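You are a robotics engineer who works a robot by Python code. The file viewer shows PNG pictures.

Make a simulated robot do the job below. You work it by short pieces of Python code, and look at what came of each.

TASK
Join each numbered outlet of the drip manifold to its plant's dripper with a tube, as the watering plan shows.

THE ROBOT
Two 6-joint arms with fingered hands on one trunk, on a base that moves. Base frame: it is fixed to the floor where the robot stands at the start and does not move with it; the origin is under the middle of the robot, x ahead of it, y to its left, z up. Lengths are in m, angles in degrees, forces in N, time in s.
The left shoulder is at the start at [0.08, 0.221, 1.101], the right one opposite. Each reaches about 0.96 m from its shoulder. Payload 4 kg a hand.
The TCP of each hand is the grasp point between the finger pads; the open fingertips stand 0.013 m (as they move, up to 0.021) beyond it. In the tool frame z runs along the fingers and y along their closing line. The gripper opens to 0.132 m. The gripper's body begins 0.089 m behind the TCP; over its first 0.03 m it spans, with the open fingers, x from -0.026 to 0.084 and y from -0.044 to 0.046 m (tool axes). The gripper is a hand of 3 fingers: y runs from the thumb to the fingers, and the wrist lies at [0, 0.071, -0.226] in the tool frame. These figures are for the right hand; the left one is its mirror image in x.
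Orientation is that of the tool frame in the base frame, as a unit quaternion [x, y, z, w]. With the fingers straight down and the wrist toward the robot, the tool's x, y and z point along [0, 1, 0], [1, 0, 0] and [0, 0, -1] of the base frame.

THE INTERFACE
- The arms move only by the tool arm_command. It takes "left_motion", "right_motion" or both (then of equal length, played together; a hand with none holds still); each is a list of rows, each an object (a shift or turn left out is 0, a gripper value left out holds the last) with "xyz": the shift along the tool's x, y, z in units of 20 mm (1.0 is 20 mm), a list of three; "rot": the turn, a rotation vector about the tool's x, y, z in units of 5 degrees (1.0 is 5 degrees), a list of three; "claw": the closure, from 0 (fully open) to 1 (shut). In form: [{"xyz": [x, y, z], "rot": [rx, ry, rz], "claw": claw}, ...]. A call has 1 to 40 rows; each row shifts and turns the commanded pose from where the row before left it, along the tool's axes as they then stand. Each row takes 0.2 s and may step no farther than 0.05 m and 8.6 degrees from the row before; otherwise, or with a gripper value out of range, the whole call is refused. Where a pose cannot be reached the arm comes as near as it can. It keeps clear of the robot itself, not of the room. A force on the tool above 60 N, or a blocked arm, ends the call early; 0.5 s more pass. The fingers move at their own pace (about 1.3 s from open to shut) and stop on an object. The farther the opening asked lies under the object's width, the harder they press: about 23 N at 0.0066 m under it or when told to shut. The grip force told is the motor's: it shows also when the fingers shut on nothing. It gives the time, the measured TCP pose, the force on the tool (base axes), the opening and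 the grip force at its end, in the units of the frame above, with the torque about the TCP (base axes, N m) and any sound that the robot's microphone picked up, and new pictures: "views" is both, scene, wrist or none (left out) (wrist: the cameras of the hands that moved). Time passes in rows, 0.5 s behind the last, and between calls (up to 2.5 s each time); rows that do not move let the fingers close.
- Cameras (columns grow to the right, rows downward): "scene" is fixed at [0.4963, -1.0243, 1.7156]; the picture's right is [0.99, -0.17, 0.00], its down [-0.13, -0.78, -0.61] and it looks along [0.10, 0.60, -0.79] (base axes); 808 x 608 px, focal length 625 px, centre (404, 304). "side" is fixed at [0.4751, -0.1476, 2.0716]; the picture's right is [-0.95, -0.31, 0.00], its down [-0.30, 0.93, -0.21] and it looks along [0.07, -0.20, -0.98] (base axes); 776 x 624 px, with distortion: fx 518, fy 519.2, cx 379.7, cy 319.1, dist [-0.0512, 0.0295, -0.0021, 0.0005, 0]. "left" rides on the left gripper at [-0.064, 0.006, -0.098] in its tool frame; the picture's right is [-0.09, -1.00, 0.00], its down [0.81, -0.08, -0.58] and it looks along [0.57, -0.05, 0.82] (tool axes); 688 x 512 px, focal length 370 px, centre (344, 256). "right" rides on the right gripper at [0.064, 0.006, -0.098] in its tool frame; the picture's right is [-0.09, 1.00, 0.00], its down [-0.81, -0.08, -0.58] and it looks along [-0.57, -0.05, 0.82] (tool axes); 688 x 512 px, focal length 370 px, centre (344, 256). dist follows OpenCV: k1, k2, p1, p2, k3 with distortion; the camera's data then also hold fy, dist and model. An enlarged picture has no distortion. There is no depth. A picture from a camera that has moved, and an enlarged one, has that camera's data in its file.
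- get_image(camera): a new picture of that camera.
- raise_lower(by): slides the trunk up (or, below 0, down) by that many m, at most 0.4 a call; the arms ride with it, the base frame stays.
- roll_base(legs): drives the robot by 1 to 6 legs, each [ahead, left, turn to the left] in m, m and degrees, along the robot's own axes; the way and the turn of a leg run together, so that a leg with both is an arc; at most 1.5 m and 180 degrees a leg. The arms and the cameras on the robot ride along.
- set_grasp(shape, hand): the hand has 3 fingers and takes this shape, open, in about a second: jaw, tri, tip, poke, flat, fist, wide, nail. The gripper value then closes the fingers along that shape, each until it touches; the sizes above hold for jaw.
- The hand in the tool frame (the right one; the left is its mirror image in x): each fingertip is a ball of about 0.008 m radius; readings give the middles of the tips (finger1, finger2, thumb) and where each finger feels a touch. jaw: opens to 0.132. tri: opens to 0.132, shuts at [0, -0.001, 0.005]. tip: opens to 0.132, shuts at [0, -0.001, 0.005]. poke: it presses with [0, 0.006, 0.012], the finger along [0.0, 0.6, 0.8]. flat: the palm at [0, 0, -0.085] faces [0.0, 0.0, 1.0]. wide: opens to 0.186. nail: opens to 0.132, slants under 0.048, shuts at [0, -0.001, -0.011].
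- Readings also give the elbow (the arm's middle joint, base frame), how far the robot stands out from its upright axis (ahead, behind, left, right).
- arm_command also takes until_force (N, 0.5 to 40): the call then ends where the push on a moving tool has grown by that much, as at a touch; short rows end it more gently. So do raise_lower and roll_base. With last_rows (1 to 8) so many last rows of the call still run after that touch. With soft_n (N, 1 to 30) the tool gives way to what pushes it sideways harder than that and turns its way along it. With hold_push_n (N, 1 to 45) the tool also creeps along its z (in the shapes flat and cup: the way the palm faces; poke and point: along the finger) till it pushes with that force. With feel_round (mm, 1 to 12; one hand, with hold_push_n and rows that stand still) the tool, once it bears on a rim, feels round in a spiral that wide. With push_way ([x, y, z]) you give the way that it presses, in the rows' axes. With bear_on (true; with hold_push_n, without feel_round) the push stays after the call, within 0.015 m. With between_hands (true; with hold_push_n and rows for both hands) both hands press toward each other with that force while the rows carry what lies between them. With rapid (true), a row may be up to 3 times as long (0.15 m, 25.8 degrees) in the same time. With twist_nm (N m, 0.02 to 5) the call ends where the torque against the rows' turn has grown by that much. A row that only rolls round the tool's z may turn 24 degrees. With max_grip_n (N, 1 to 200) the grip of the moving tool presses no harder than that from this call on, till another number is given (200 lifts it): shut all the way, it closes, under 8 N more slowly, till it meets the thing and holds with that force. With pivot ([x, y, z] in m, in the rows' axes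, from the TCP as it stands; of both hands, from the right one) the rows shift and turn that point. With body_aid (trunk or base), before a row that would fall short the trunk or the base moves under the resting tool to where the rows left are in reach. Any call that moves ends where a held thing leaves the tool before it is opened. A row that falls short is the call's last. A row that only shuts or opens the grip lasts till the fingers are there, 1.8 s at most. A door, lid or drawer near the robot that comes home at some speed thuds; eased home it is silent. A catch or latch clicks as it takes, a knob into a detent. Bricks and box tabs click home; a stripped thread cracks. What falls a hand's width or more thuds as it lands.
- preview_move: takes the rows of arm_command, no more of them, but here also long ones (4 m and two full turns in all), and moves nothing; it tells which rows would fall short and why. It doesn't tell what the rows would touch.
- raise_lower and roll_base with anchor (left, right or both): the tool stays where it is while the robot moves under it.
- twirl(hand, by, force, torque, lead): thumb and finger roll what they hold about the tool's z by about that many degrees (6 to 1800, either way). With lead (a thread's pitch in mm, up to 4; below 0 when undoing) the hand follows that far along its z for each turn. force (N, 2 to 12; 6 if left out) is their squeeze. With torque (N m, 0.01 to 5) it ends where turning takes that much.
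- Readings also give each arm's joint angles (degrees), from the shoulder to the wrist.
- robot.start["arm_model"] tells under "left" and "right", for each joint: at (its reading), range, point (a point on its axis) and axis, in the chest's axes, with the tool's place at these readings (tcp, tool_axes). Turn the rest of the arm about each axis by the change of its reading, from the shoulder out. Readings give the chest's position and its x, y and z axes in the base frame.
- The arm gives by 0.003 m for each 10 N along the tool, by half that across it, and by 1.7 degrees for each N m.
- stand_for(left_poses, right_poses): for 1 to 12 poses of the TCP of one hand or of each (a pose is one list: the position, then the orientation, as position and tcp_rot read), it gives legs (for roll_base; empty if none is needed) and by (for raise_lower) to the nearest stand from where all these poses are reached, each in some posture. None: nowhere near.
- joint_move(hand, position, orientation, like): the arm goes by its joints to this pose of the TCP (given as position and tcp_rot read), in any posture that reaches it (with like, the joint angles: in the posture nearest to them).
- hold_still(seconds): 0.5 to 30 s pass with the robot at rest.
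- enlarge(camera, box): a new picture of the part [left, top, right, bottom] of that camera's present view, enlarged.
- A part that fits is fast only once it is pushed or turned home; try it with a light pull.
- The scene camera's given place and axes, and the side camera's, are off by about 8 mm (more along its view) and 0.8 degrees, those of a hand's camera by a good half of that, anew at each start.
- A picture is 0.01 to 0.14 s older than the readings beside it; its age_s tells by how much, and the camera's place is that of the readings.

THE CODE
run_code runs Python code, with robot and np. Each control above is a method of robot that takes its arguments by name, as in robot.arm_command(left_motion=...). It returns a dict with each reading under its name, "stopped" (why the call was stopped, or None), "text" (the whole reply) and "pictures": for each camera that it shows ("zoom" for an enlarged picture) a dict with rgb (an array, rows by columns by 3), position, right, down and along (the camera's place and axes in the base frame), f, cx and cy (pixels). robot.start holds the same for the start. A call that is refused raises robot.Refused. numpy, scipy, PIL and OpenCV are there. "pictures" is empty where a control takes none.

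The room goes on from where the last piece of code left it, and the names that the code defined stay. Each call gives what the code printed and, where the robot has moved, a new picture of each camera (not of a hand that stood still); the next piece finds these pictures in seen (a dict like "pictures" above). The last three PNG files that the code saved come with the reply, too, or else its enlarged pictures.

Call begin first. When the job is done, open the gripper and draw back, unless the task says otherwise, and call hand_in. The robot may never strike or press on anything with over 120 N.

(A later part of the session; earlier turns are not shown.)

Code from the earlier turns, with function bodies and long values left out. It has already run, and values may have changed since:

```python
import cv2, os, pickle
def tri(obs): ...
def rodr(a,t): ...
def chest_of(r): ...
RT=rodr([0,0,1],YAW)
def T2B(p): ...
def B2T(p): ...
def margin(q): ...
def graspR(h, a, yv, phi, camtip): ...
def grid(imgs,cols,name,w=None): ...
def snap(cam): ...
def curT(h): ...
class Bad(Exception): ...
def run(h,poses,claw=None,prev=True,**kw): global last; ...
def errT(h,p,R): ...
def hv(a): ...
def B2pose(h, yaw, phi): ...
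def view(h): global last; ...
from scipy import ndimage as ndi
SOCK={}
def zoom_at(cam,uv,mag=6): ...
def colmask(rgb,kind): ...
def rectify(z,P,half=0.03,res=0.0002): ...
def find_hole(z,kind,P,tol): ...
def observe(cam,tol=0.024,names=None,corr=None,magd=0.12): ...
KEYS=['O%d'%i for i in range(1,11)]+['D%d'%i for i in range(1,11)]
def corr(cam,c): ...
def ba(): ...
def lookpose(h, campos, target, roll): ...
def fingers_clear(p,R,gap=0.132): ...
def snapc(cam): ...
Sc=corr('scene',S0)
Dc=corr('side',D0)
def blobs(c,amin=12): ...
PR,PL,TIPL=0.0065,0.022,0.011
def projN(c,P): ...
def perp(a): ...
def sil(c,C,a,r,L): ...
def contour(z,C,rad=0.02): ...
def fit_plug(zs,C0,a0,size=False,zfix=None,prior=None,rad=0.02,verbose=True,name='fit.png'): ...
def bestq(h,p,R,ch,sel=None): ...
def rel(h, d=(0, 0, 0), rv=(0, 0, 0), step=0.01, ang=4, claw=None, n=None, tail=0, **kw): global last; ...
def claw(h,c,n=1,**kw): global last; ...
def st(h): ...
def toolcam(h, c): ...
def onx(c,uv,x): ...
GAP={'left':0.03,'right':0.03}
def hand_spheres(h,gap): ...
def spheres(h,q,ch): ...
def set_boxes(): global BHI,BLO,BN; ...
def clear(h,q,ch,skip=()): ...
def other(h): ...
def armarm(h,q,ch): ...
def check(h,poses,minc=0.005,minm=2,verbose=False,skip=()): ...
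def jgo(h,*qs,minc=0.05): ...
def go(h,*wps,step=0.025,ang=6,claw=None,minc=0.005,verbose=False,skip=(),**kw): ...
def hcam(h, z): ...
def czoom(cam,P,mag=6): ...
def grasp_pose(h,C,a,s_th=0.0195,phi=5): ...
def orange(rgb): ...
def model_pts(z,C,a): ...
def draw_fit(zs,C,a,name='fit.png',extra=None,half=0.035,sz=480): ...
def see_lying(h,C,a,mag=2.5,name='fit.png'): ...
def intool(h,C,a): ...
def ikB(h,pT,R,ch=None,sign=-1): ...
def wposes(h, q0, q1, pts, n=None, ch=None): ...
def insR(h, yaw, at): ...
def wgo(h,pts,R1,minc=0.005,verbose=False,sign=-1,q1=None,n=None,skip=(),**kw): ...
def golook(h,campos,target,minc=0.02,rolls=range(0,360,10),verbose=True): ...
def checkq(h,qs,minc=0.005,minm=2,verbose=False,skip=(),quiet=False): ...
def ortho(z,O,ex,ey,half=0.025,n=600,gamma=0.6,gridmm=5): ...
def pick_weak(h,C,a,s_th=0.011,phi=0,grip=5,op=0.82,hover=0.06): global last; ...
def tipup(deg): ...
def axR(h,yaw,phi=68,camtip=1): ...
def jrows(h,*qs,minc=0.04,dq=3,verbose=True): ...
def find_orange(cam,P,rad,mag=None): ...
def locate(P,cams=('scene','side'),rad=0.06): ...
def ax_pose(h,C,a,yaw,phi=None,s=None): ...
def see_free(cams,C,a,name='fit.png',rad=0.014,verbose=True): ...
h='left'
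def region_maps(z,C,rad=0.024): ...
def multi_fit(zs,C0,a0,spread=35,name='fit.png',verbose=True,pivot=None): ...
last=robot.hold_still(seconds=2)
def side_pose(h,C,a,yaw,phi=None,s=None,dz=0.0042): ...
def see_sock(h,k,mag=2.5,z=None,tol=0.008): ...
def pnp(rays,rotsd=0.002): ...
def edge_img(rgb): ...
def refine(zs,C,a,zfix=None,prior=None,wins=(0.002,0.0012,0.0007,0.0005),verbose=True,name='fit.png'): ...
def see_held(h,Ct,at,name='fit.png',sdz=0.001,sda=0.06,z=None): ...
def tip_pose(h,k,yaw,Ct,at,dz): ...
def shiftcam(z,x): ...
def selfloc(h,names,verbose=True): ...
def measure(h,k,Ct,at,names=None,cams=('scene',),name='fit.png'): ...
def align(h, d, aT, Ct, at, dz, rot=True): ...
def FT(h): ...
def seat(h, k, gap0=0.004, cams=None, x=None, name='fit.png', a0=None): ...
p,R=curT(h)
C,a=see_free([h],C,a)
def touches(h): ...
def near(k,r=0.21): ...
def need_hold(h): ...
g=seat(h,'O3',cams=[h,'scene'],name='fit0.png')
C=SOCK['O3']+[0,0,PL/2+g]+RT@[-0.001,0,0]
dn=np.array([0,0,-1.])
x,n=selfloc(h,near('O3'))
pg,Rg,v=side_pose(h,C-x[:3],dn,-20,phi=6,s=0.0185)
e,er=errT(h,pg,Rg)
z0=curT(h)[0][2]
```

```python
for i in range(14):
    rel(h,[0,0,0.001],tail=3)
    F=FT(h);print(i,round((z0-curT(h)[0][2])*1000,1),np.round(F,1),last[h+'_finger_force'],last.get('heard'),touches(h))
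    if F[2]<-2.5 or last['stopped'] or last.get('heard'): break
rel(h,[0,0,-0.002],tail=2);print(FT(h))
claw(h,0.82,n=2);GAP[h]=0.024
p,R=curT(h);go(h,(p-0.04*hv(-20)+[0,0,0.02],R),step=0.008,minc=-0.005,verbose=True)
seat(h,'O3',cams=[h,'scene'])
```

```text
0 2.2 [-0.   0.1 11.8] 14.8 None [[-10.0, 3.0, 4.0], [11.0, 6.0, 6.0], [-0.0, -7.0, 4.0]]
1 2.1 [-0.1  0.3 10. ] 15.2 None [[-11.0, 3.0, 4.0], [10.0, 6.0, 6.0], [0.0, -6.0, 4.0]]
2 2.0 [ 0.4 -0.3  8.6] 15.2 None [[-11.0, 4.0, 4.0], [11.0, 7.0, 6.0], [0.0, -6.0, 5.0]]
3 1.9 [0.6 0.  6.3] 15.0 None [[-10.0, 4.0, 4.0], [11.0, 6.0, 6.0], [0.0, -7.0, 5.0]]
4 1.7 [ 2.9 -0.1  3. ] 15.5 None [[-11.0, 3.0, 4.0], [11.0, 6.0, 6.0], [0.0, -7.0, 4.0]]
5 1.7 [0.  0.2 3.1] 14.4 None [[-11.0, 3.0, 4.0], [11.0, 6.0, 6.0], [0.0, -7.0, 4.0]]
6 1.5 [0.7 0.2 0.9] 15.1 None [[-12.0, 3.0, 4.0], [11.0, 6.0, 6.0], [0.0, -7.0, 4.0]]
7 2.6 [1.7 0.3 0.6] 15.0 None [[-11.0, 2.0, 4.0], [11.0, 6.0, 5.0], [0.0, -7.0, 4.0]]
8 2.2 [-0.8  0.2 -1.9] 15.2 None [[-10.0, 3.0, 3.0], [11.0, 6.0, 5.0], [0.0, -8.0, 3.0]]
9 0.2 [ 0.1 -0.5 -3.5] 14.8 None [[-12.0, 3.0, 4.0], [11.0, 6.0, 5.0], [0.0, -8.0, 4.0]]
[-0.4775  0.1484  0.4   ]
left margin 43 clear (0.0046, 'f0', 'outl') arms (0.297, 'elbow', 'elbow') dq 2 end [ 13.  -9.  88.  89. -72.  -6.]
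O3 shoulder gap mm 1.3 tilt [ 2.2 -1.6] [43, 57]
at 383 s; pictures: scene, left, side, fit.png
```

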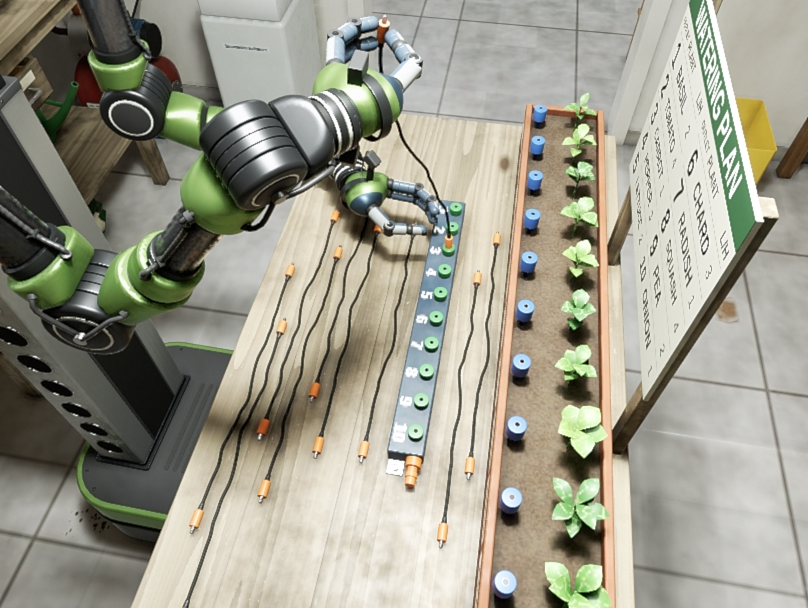

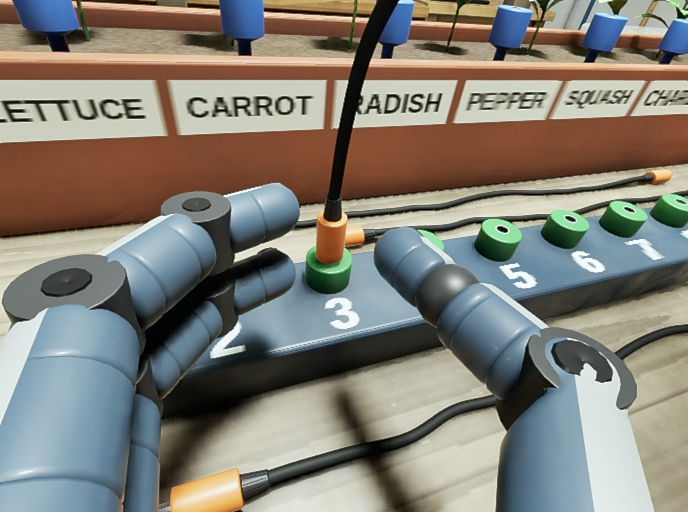

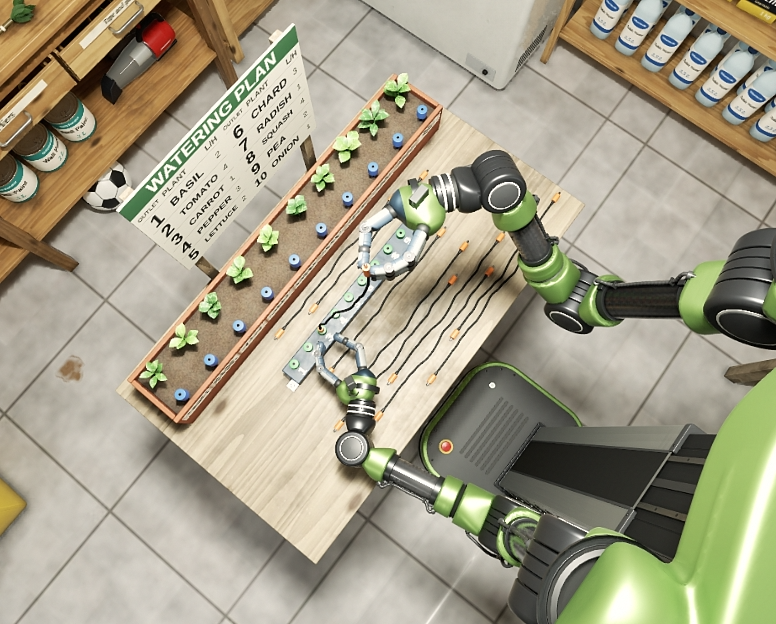

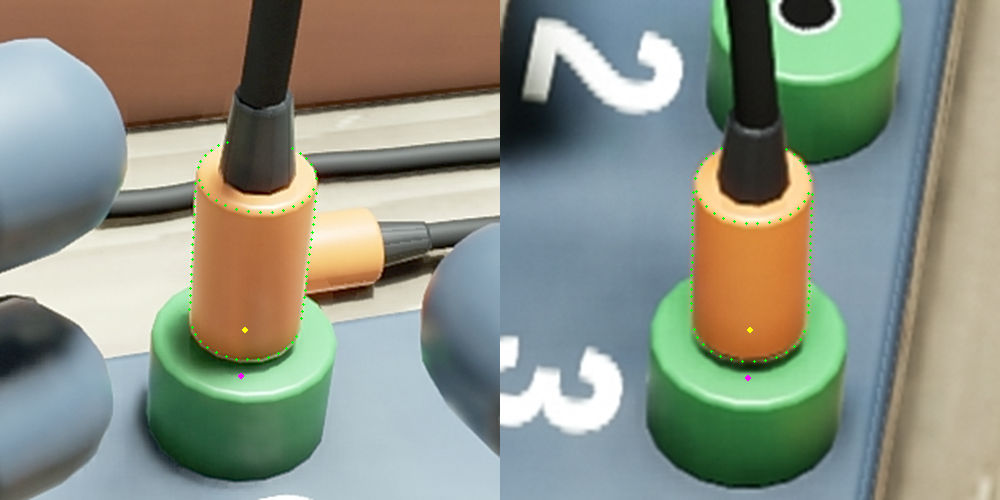

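```python
ch=chest_of(last)
def holdR(h,t,zdir,camalong):
    # tube direction t (toward the free plug) along tool x; fingers along zdir; camera toward the plug if camalong
    t=np.array(t,float)/np.linalg.norm(t);z=np.array(zdir,float)-t*(t@np.array(zdir,float));z/=np.linalg.norm(z)
    x=t*(1 if camalong else -1)*(1 if h=='right' else -1)
    return np.array([x,np.cross(z,x),z]).T
GAP['left']=0.005
for name,zf in (('pitch',None),('roll',1)):
  for H in (0,-20,-40,-60,-80):
    for cam in (1,0):
        out=[]
        for ang,P in ((0,[-0.02,0.12,1.19]),(45,[-0.01,0.12,1.18]),(90,[0.0,0.12,1.14]),(120,[0.02,0.12,1.12])):
            R0=holdR('left',[0,0,1],hv(H),cam)
            ax=np.cross([0,0,1],hv(H)) if zf is None else np.cross([0,0,1],hv(H+90))
            q=ikB('left',P,rodr(ax,np.radians(ang))@R0)
            out.append(None if q is None else (np.round(q[3:]).astype(int).tolist(),round(margin(q))))
        print(name,H,cam,out)
```

```text
pitch 0 1 [([57, -42, 41], 20), ([37, -94, 97], 19), ([47, -118, 121], -3), ([50, -121, 125], -6)]
pitch 0 0 [([-81, -73, -28], 27), ([-58, -106, -82], 9), ([-52, -129, -106], -14), ([-43, -129, -106], -14)]
pitch -20 1 [([80, -70, 28], 26), ([56, -105, 83], 10), ([52, -128, 107], -13), ([43, -129, 106], -14)]
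pitch -20 0 [([-61, -45, -38], 20), ([-39, -94, -95], 19), ([-47, -119, -120], -4), ([-50, -121, -124], -6)]
pitch -40 1 [([92, -94, 25], 21), ([70, -117, 71], -2), ([52, -138, 91], -23), ([32, -136, 86], -21)]
pitch -40 0 [([-4, -26, -86], 21), ([-15, -86, -112], 18), ([-39, -110, -134], 5), ([-53, -112, -141], 3)]
pitch -60 1 [([100, -114, 23], 1), ([78, -131, 60], -16), ([47, -149, 71], -34), ([17, -145, 65], -30)]
pitch -60 0 [([52, -39, -135], 28), ([9, -84, -129], 22), ([-29, -103, -149], 12), ([-50, -103, -157], 12)]
pitch -80 1 [([103, -132, 19], -17), ([79, -144, 46], -29), ([31, -157, 43], -42), ([-6, -152, 35], -37)]
pitch -80 0 [([74, -58, -151], 21), ([30, -86, -146], 26), ([-15, -99, -164], 8), ([-43, -95, -172], 0)]
roll 0 1 [([57, -42, 41], 20), ([124, -23, 12], 30), ([-158, -38, -30], 6), ([-131, -52, -28], 33)]
roll 0 0 [([-81, -73, -28], 27), ([-49, -81, -7], 22), ([-14, -72, 16], 22), ([11, -60, 25], 28)]
roll -20 1 [([80, -70, 28], 26), ([112, -52, 37], 34), ([160, -37, 27], 4), ([-160, -32, 13], 4)]
roll -20 0 [([-61, -45, -38], 20), ([-24, -65, -31], 17), ([13, -72, -15], 22), ([38, -72, -5], 31)]
roll -40 1 [([92, -94, 25], 21), ([115, -77, 48], 38), ([137, -54, 64], 27), ([151, -35, 73], 13)]
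roll -40 0 [([-4, -26, -86], 21), ([11, -61, -62], 20), ([34, -82, -40], 29), ([52, -90, -24], 25)]
roll -60 1 [([100, -114, 23], 1), ([120, -98, 55], 17), ([131, -74, 82], 33), ([131, -54, 103], 33)]
roll -60 0 [([52, -39, -135], 28), ([37, -71, -88], 29), ([47, -95, -59], 20), ([59, -106, -40], 9)]
roll -80 1 [([103, -132, 19], -17), ([125, -117, 60], -2), ([130, -94, 92], 21), ([126, -75, 115], 38)]
roll -80 0 [([74, -58, -151], 21), ([54, -83, -105], 32), ([53, -107, -75], 8), ([58, -118, -57], -3)]
at 383 s; pictures: none, as the robot has not moved
```

```python
TR=0.00225
def tube_fit(zs,P0,t0,half=0.02,search=0.02,name='fit.png',tilt=0.35):
    t0=np.array(t0,float)/np.linalg.norm(t0);u,v=perp(t0);G=[]
    for z in zs:
        pxm=z['f']/np.linalg.norm(P0-z['position']);g=np.asarray(z['rgb']).astype(np.float32).max(2)
        G.append((z,cv2.GaussianBlur(np.log(g+25),(0,0),max(0.7,0.0006*pxm)),pxm))
    ss=np.linspace(-half,half,15)
    def score(X):
        X=np.atleast_2d(X);P=P0+X[:,:1]*u+X[:,1:2]*v;T=t0+X[:,2:3]*u+X[:,3:4]*v;T/=np.linalg.norm(T,axis=1)[:,None];tot=np.zeros(len(X));per=[]
        pts=P[:,None]+ss[None,:,None]*T[:,None]
        for z,g,pxm in G:
            n=np.cross(T,P-z['position']);n/=np.linalg.norm(n,axis=1)[:,None]
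            def smp(o):
                uv=projN(z,(pts+o*TR*n[:,None]).reshape(-1,3))-0.5
                return ndi.map_coordinates(g,[uv[:,1],uv[:,0]],order=1,mode='nearest').reshape(len(X),-1)
            ins=np.maximum(np.maximum(smp(-0.6),smp(0.6)),smp(0));a_,b_=smp(-1.5)-ins,smp(1.5)-ins
            s=(np.clip(np.minimum(a_,b_),-0.3,0.9)+0.25*np.clip(a_+b_,-0.6,1.8)).mean(1);tot+=s;per.append(s)
        score.per=per
        return tot-0.15*(X[:,0]**2+X[:,1]**2)/search**2
    g=np.arange(-search,search+1e-9,0.0012);tt=np.linspace(-tilt,tilt,7)
    X=np.array(np.meshgrid(g,g,tt,tt)).reshape(4,-1).T
    s=np.concatenate([score(X[i:i+20000]) for i in range(0,len(X),20000)])
    from scipy.optimize import minimize
    sc=np.array([.001,.001,.05,.05]);best=None
    for i in np.argsort(-s)[:4]:
        r=minimize(lambda x:-score(x*sc)[0],X[i]/sc,method='Nelder-Mead',options=dict(initial_simplex=np.vstack([X[i]/sc,X[i]/sc+np.eye(4)]),maxfev=250))
        if best is None or r.fun<best.fun: best=r
    x=best.x*sc;score(x);P=P0+x[0]*u+x[1]*v;T=t0+x[2]*u+x[3]*v;T/=np.linalg.norm(T);ims=[]
    for z,_,pxm in G:
        im=(255*(np.asarray(z['rgb'])/255.)**0.7).astype(np.uint8).copy()
        for q in projN(z,P+ss[:,None]*T): cv2.circle(im,(int(q[0]),int(q[1])),2,(0,255,0),-1)
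        ims.append(im)
    if name: grid(ims,len(ims),name,w=600)
    tube_fit.q=[round(float(p[0]),2) for p in score.per]
    print('tube P',np.round(B2T(P),4),'t',np.round(RT.T@T,2),'quality',tube_fit.q)
    return P,T
go('right',([-0.03,0.105,1.345],tipup(90)),step=0.006,verbose=True);st('right')
claw('left',0.62);GAP['left']=0.05
Pt=np.array([-0.025,0.112,1.185]);Rh=holdR('left',[0,0,1],hv(-48),1)
p,R=curT('left')
go('left',(p-0.03*hv(-20)+[0,0,0.05],R),(Pt-0.06*hv(-48),Rh),step=0.015,verbose=True)
zs=[czoom('left',T2B(Pt),2),czoom('scene',T2B(Pt),4)]
P,T=tube_fit(zs,T2B(Pt),[0,0,1],search=0.03)
```

```text
right margin 22 clear (0.1767, 'elbow', 'table') arms (0.285, 'cam', 'cam') dq 2 end [ -14.   25.  113.   43.  -60. -114.]
right p [-0.0294  0.1043  1.3443] F [-0.1 -0.1 -0.9] gap 0.0082 grip 3.2 tips [[11.9, 11.3, 5.4], [-12.7, 10.8, 5.3], [-0.6, -12.6, 4.2]] {'right_touch': [[0.0083, 0.0059, 0.0076], [-0.0109, 0.0057, 0.007], [-0.0008, -0.006, 0.0065]]}
left margin 6 clear (0.0403, 'f0', 'outl') arms (0.138, 'f0', 'f0') dq 3 end [  23.    5.  109.   99. -109.   26.]
tube P [-0.0318  0.122   1.185 ] t [ 0.08 -0.14  0.99] quality [1.31, 0.07]
at 391 s; pictures: scene, right, left, side, fit.png
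```

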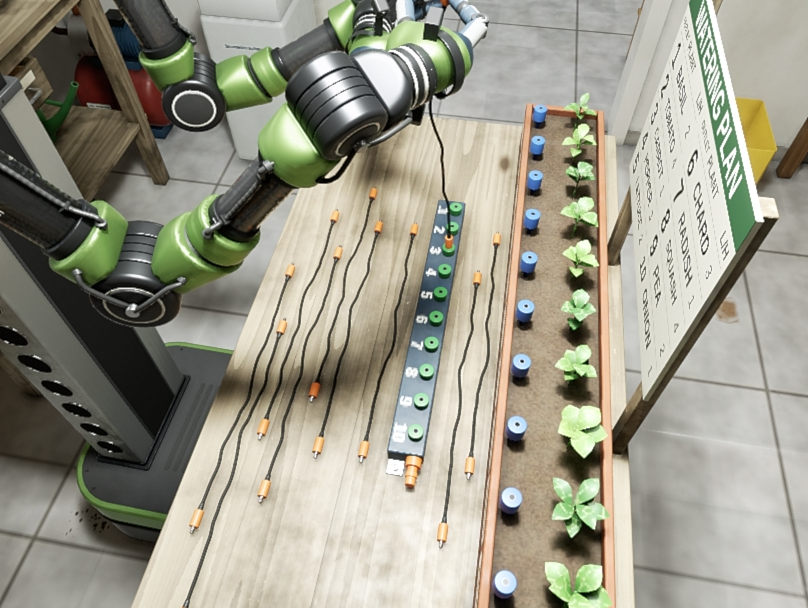

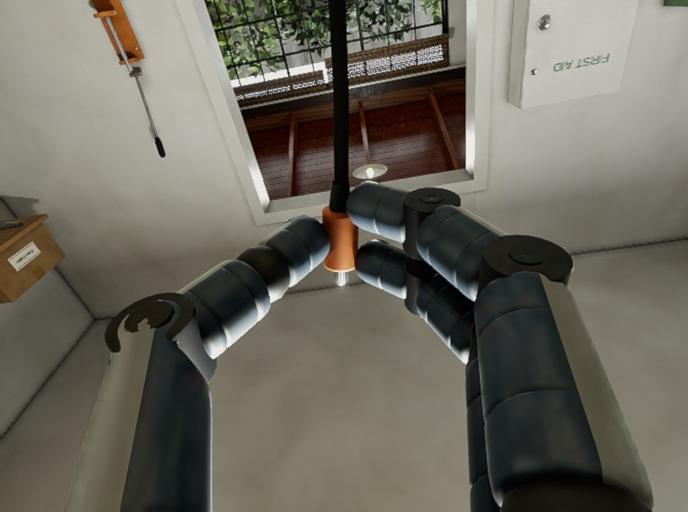

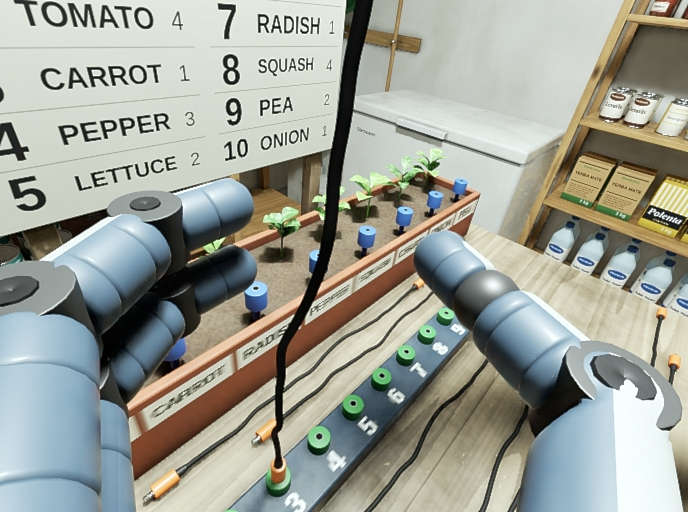

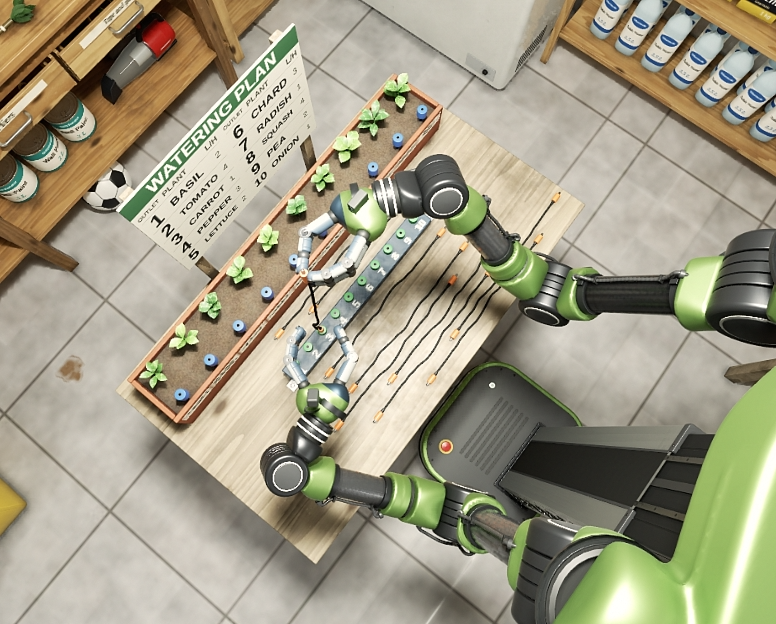

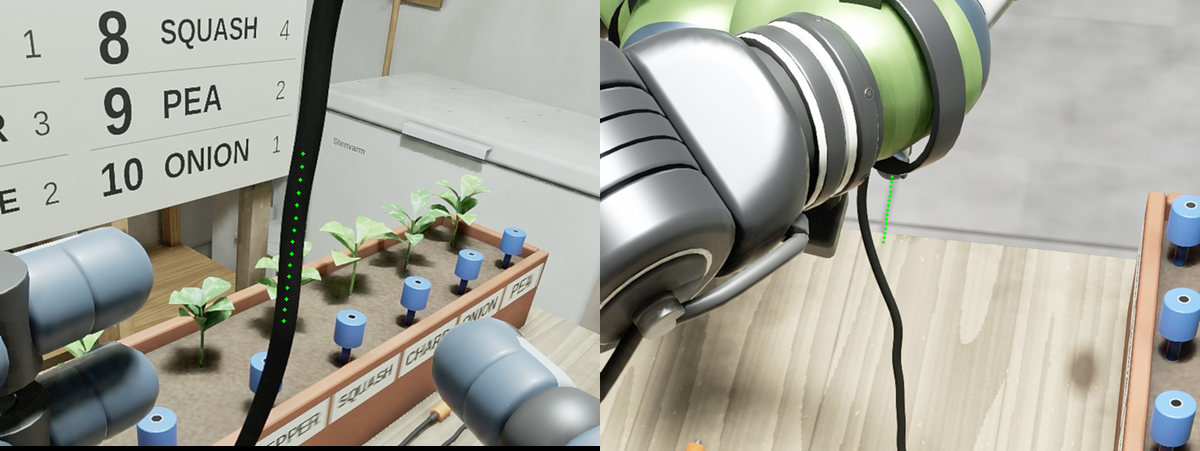

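```python
TR=0.0024
P,T=tube_fit(zs,T2B([-0.045,0.135,1.175]),[0,0,1],search=0.035,half=0.012,tilt=0.45)
print(intool('left',P,T))
```

```text
tube P [-0.0458  0.1394  1.175 ] t [ 0.04 -0.23  0.97] quality [1.28, 1.32]
(array([0.0088, 0.0028, 0.0257]), array([-0.9732, -0.1166,  0.1984]))
at 391 s; pictures: fit.png
```

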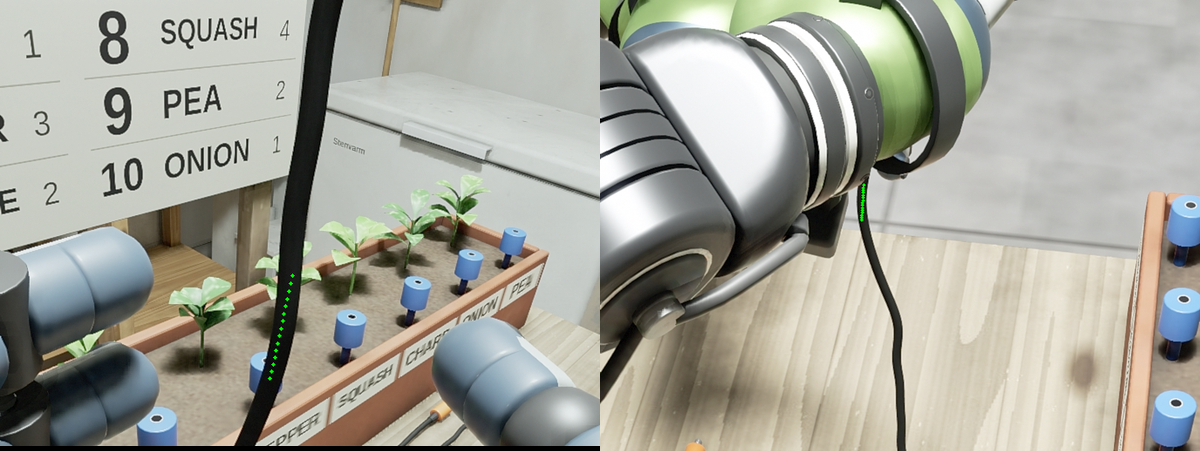

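```python
h='left'
Pp=B2T(P+0.008*T);Tt=RT.T@T;Tt=(Tt+[0,0,1])/np.linalg.norm(Tt+[0,0,1])
Rh=holdR(h,Tt,hv(-45),1);pg=Pp-Rh@[0,-0.0003,0.0035]
claw(h,0.8);GAP[h]=0.027
go(h,(pg,Rh),step=0.006,verbose=True);print(errT(h,pg,Rh))
zs=[czoom('left',T2B(Pp),2),czoom('scene',T2B(Pp),5)]
P2,T2=tube_fit(zs,T2B(Pp),T,search=0.008,half=0.012,tilt=0.3);print(intool(h,P2,T2))
c_,t_=intool(h,P2,T2);c_=c_-t_*c_[0]/t_[0];print(c_)
if abs(c_[2]-0.0035)>0.001 and abs(c_[2]-0.0035)<0.005: rel(h,curT(h)[1]@[0,c_[1],c_[2]-0.0035],step=0.003)
claw(h,0.985,n=3,max_grip_n=6);st(h);st('right')
grid([czoom('left',T2B(Pp),2)['rgb'],czoom('scene',T2B(Pp),5)['rgb']],2,'b.png')
```

```text
left margin 7 clear (0.1781, 'fore1', 'table') arms (0.111, 'cam', 'f0') dq 2 end [  20.    6.  113.   91. -105.   28.]
(array([-0.5, -1.6,  1.9]), array([-0.07,  0.17,  0.13]))
tube P [-0.0457  0.1382  1.1829] t [ 0.07 -0.11  0.99] quality [1.31, 0.89]
(array([0.0019, 0.0014, 0.0023]), array([-0.9991,  0.0351,  0.0246]))
[0.     0.0014 0.0024]
left p [-0.0487  0.1422  1.1851] F [ 0.6 -0.3  1.1] gap 0.0001 grip 6.4 tips [[-12.7, 7.2, 7.2], [11.3, 6.1, 5.8], [0.5, -11.3, 6.4]] {'right_touch': [[0.0081, 0.006, 0.0069], [-0.0109, 0.0049, 0.0069], [-0.0011, -0.0064, 0.0071]]}
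right p [-0.0295  0.1047  1.3445] F [ 0.1  1.1 -1. ] gap 0.0082 grip 3.8 tips [[11.9, 11.3, 5.4], [-12.7, 10.8, 5.3], [-0.6, -12.6, 4.2]] {'right_touch': [[0.0081, 0.006, 0.0069], [-0.0109, 0.0049, 0.0069], [-0.0011, -0.0064, 0.0071]]}
at 396 s; pictures: scene, left, side, fit.png, b.png
```

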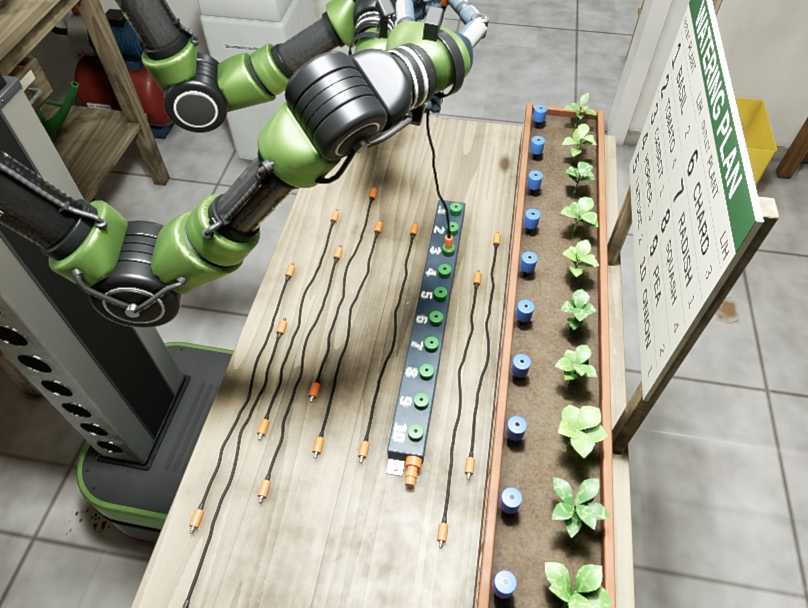

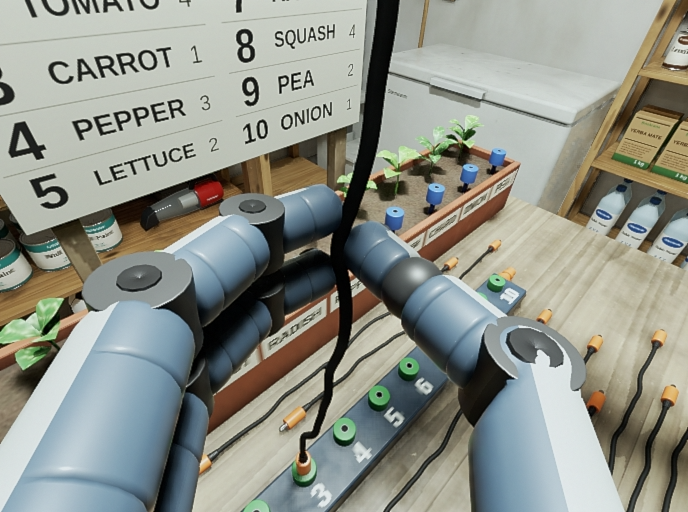

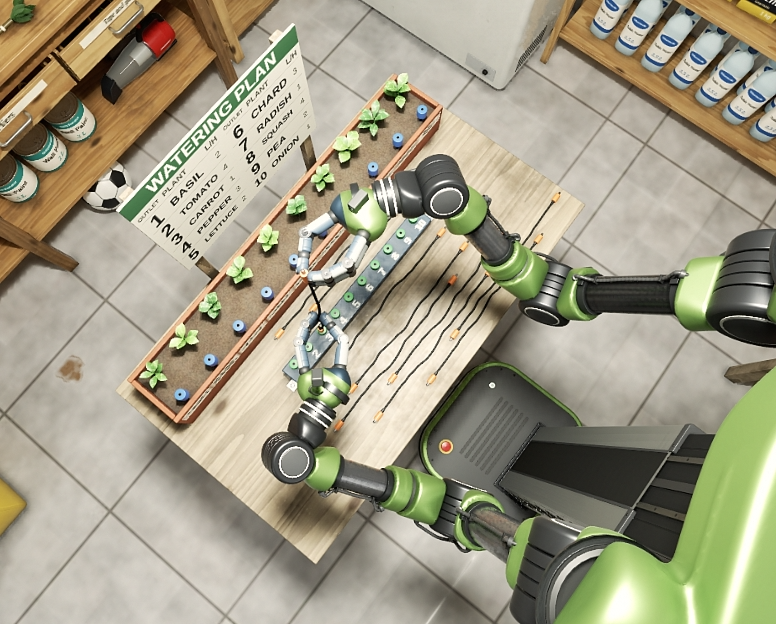

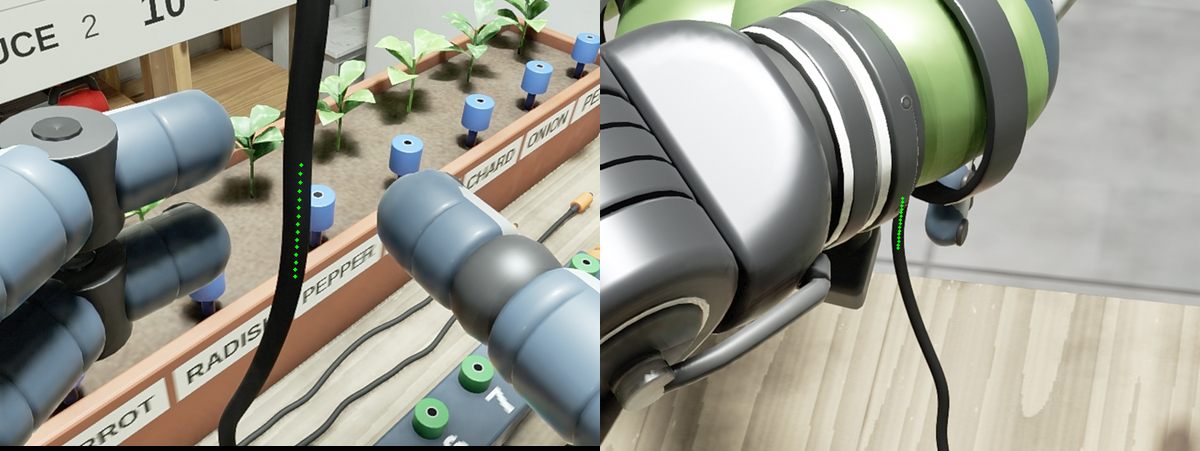

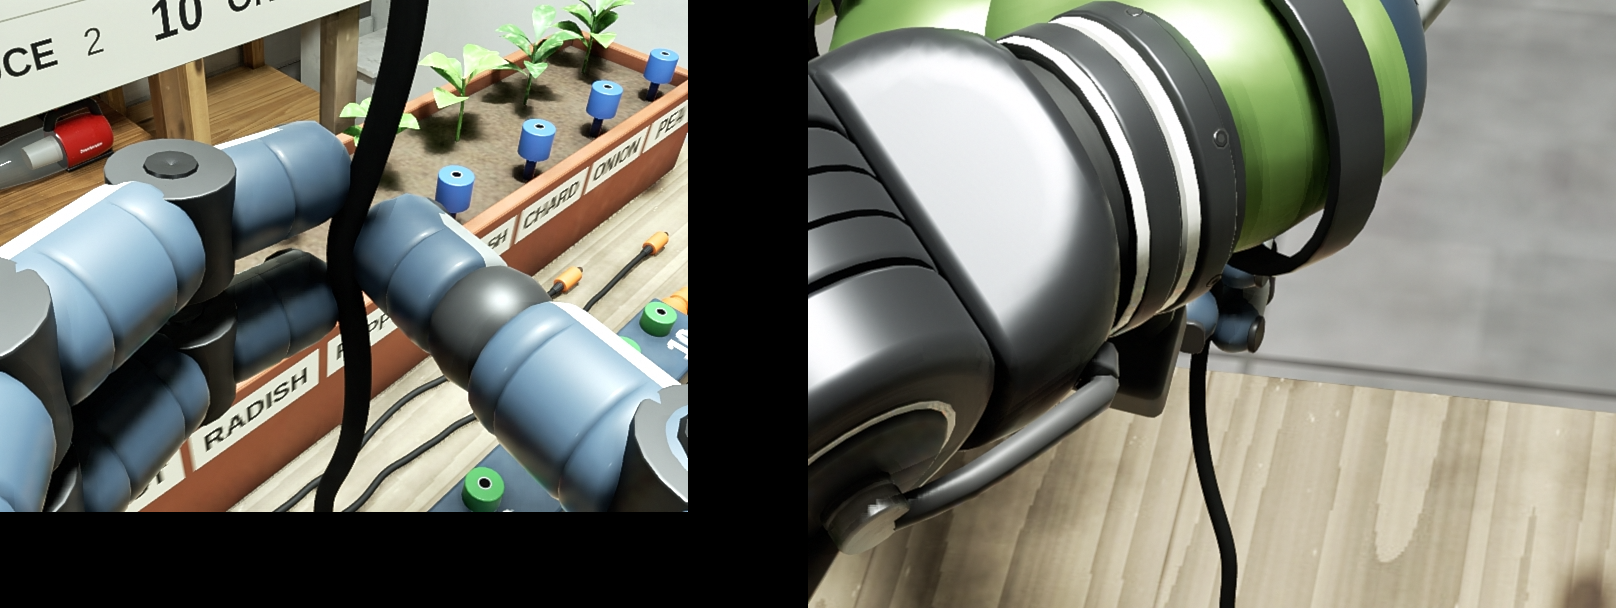

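```python
claw('right',0.75,n=3,max_grip_n=200);GAP['right']=0.034
p,R=curT('right');go('right',(p+[0,-0.07,0.0],R),step=0.008,verbose=True);st('left')
last=robot.hold_still(seconds=1)
grid([snap('left')['rgb'],czoom('scene',T2B([-0.03,0.12,1.2]),2)['rgb']],2,'b.png')
```

```text
right margin 31 clear (0.1859, 'elbow', 'table') arms (0.117, 'f0', 'cam') dq 1 end [  -5.   23.  116.   52.  -65. -117.]
left p [-0.0487  0.142   1.185 ] F [-0.1 -0.5  0.4] gap 0.0001 grip 6.0 tips [[-11.6, 6.0, 7.3], [11.3, 6.1, 5.8], [-0.5, -9.0, 5.1]] {}
at 401 s; pictures: scene, right, side, b.png
```

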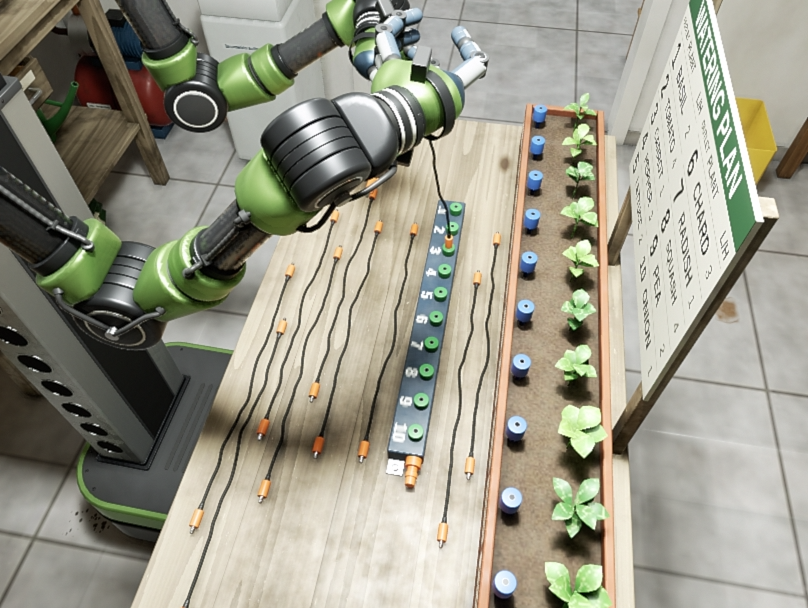

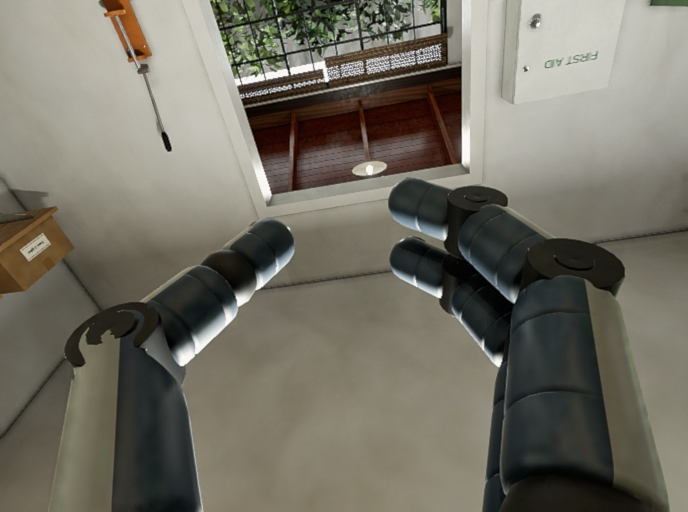

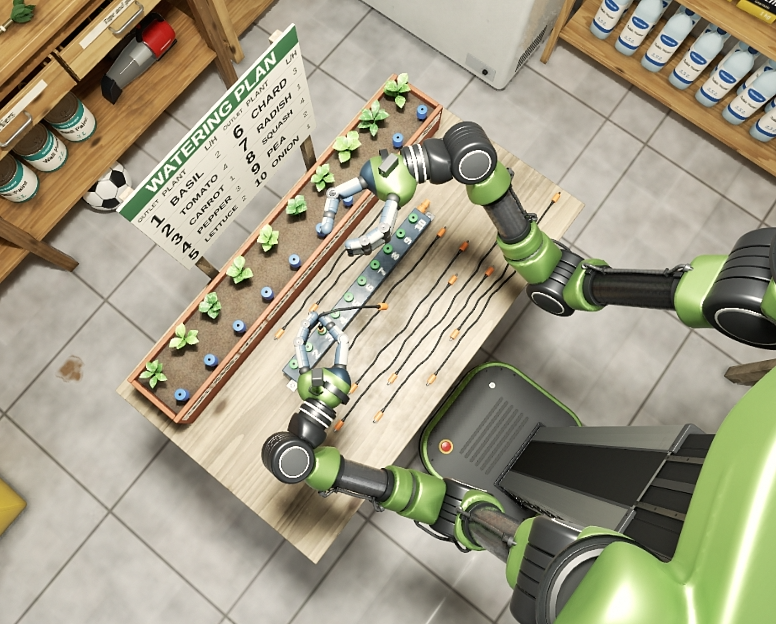

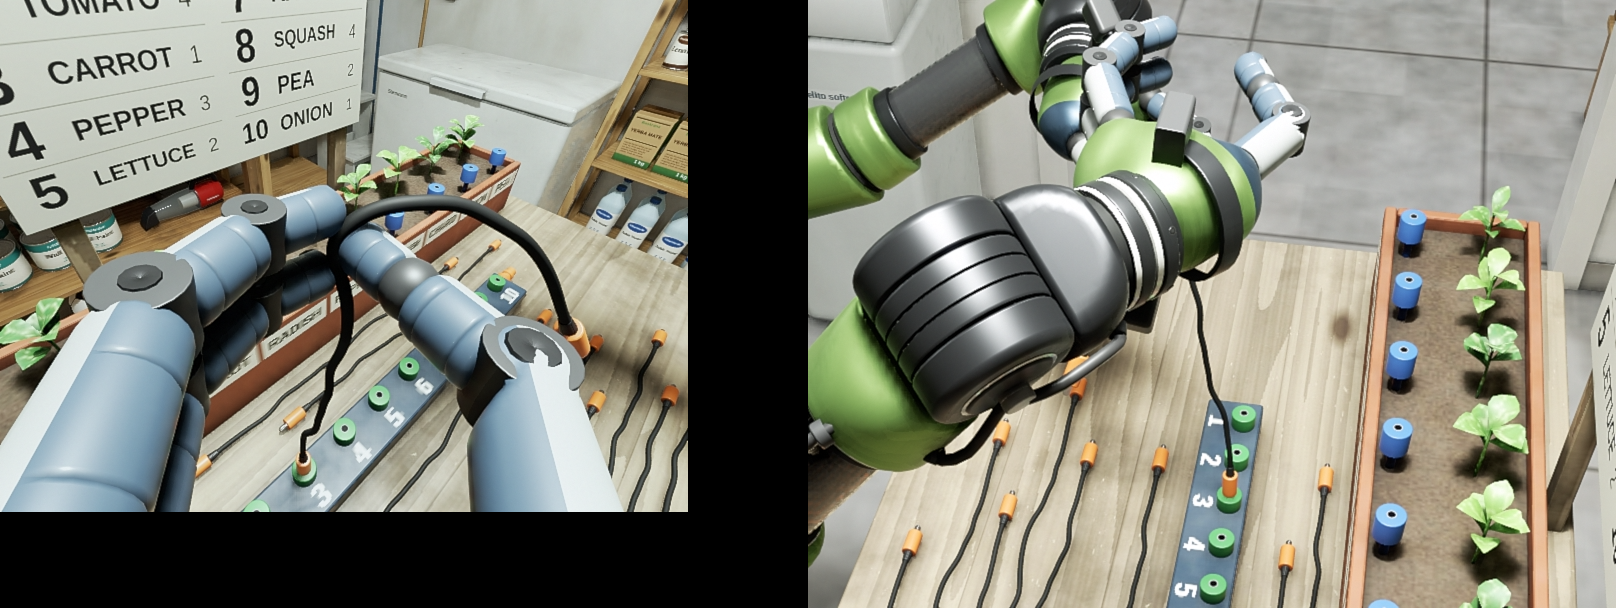

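```python
def sideR(h,yaw,phi=6): return graspR(h,[0,0,-1],hv(yaw),phi,0)
p,R=curT('right')
wgo('right',[p+[0,-0.10,0.0],[-0.06,-0.22,1.25],[-0.05,-0.15,1.10]],sideR('right',25),verbose=True,minc=0.03)
p,R=curT('left')
Rh2=holdR('left',hv(25)+[0,0,-0.2],hv(-65),1)
go('left',(p+[0.005,-0.005,-0.01],rodr(hv(-45),np.radians(-45))@R),([-0.035,0.125,1.155],Rh2),step=0.005,ang=3,verbose=True);st('left')
last=robot.hold_still(seconds=1)
Q,e,zz=locate(T2B([0.05,0.16,1.06]),rad=0.09);print(B2T(Q),e)
C,a=see_free(['scene','side'],Q,RT@[0.3,0.1,-0.95])
```

```text
right margin 22 clear (0.1721, 'f0', 'planter') arms (0.165, 'f0', 't0') dq 4 end [ 15.  -8. 113.  83. -82.  20.]
left margin 10 clear (0.144, 'fore1', 'table') arms (0.223, 'f0', 't1') dq 2 end [ 16.   3.  95. 129. -70.  98.]
left p [-0.0348  0.1258  1.1548] F [0.1 0.  0.2] gap 0.0001 grip 6.0 tips [[-11.3, 5.6, 7.2], [11.3, 6.1, 5.8], [-0.5, -9.0, 5.1]] {}
[0.0971 0.2033 1.0059] 0.0007034430366229908
refined C [0.0806 0.0102 1.1772] a [ 0.064 -0.256 -0.965] inl [20, 2]
at 417 s; pictures: scene, right, left, side, fit.png
```

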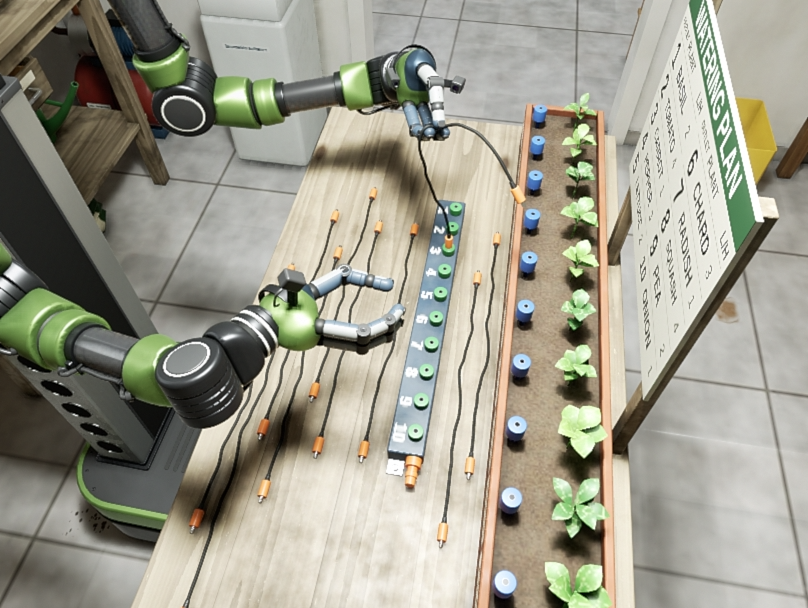

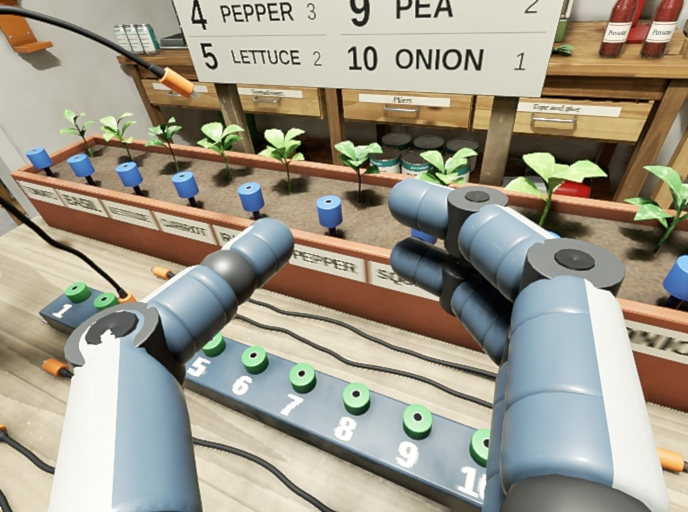

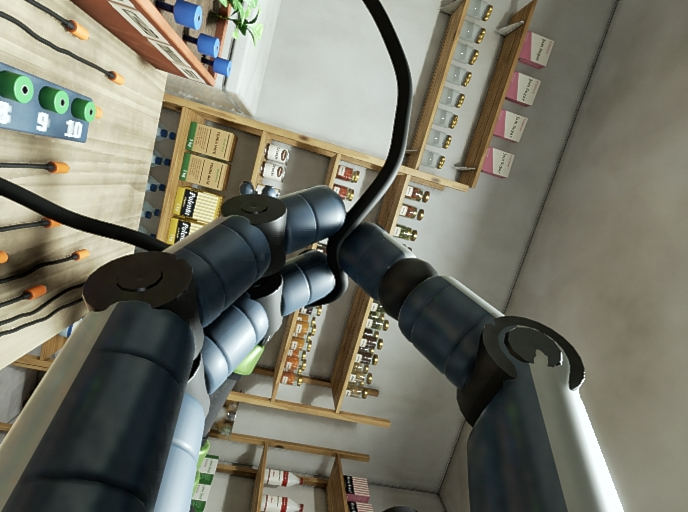

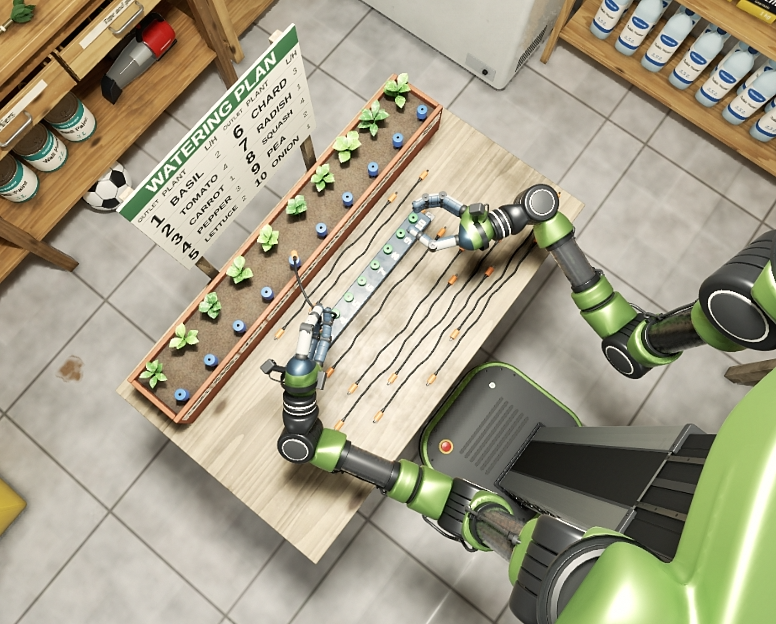

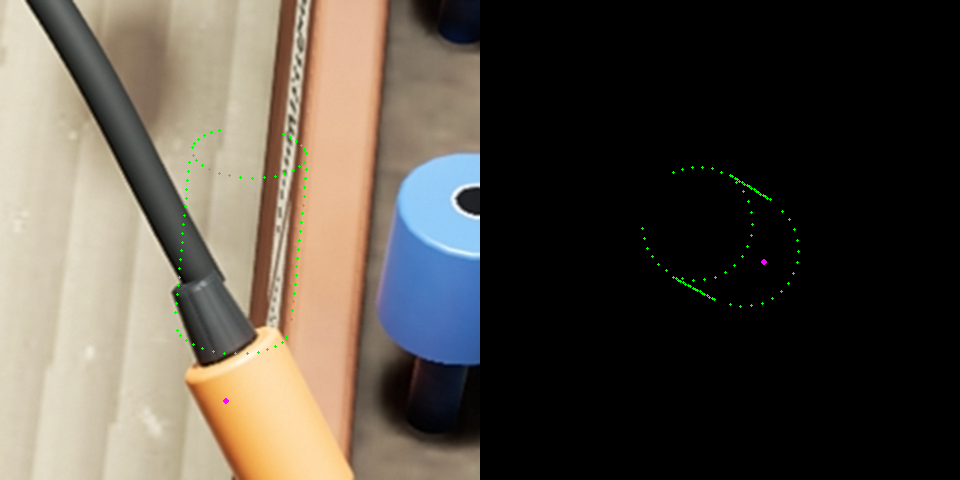

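```python
Q,e=tri([(Sc,(518,195)),(Dc,(295.5,256)),(hcam('right',seen['right']),(177,82))]);print(B2T(Q),e)
zs=[czoom('scene',Q,6),czoom('side',Q,6),czoom('right',Q,4),czoom('right',T2B([0.08,0.12,0.93]),2)]
def orange(rgb):
    im=cv2.GaussianBlur(np.asarray(rgb).astype(np.float32),(0,0),1.0);R,G,B=im[...,0],im[...,1],im[...,2]
    return (R>55)&((G-B)>0.195*R)&(((R-G)>0.33*R)|((R>185)&((R-G)>0.15*R)&((R-B)>0.38*R)))
ims=[]
for z in zs:
    im=np.asarray(z['rgb']).copy();m=orange(im);e_=m&~ndi.binary_erosion(m,iterations=2);im[e_]=[0,255,0];ims.append(im)
grid(ims,2,'m.png',w=760)
for z,pts in ((zs[0],[(404,304),(395,304),(420,304),(450,200),(440,420)]),(zs[3],[(300,200),(400,200),(500,260)])):
    print([z['rgb'][v,u].tolist() for u,v in pts])
```

```text
[0.0904 0.0609 1.1043] [0.0010905454321199462, 0.0018123315907813832, 0.0009732944234781691]
[[117, 70, 46], [179, 160, 137], [153, 76, 33], [219, 164, 120], [120, 106, 92]]
[[190, 185, 167], [209, 161, 126], [109, 136, 152]]
at 419 s; pictures: m.png
```

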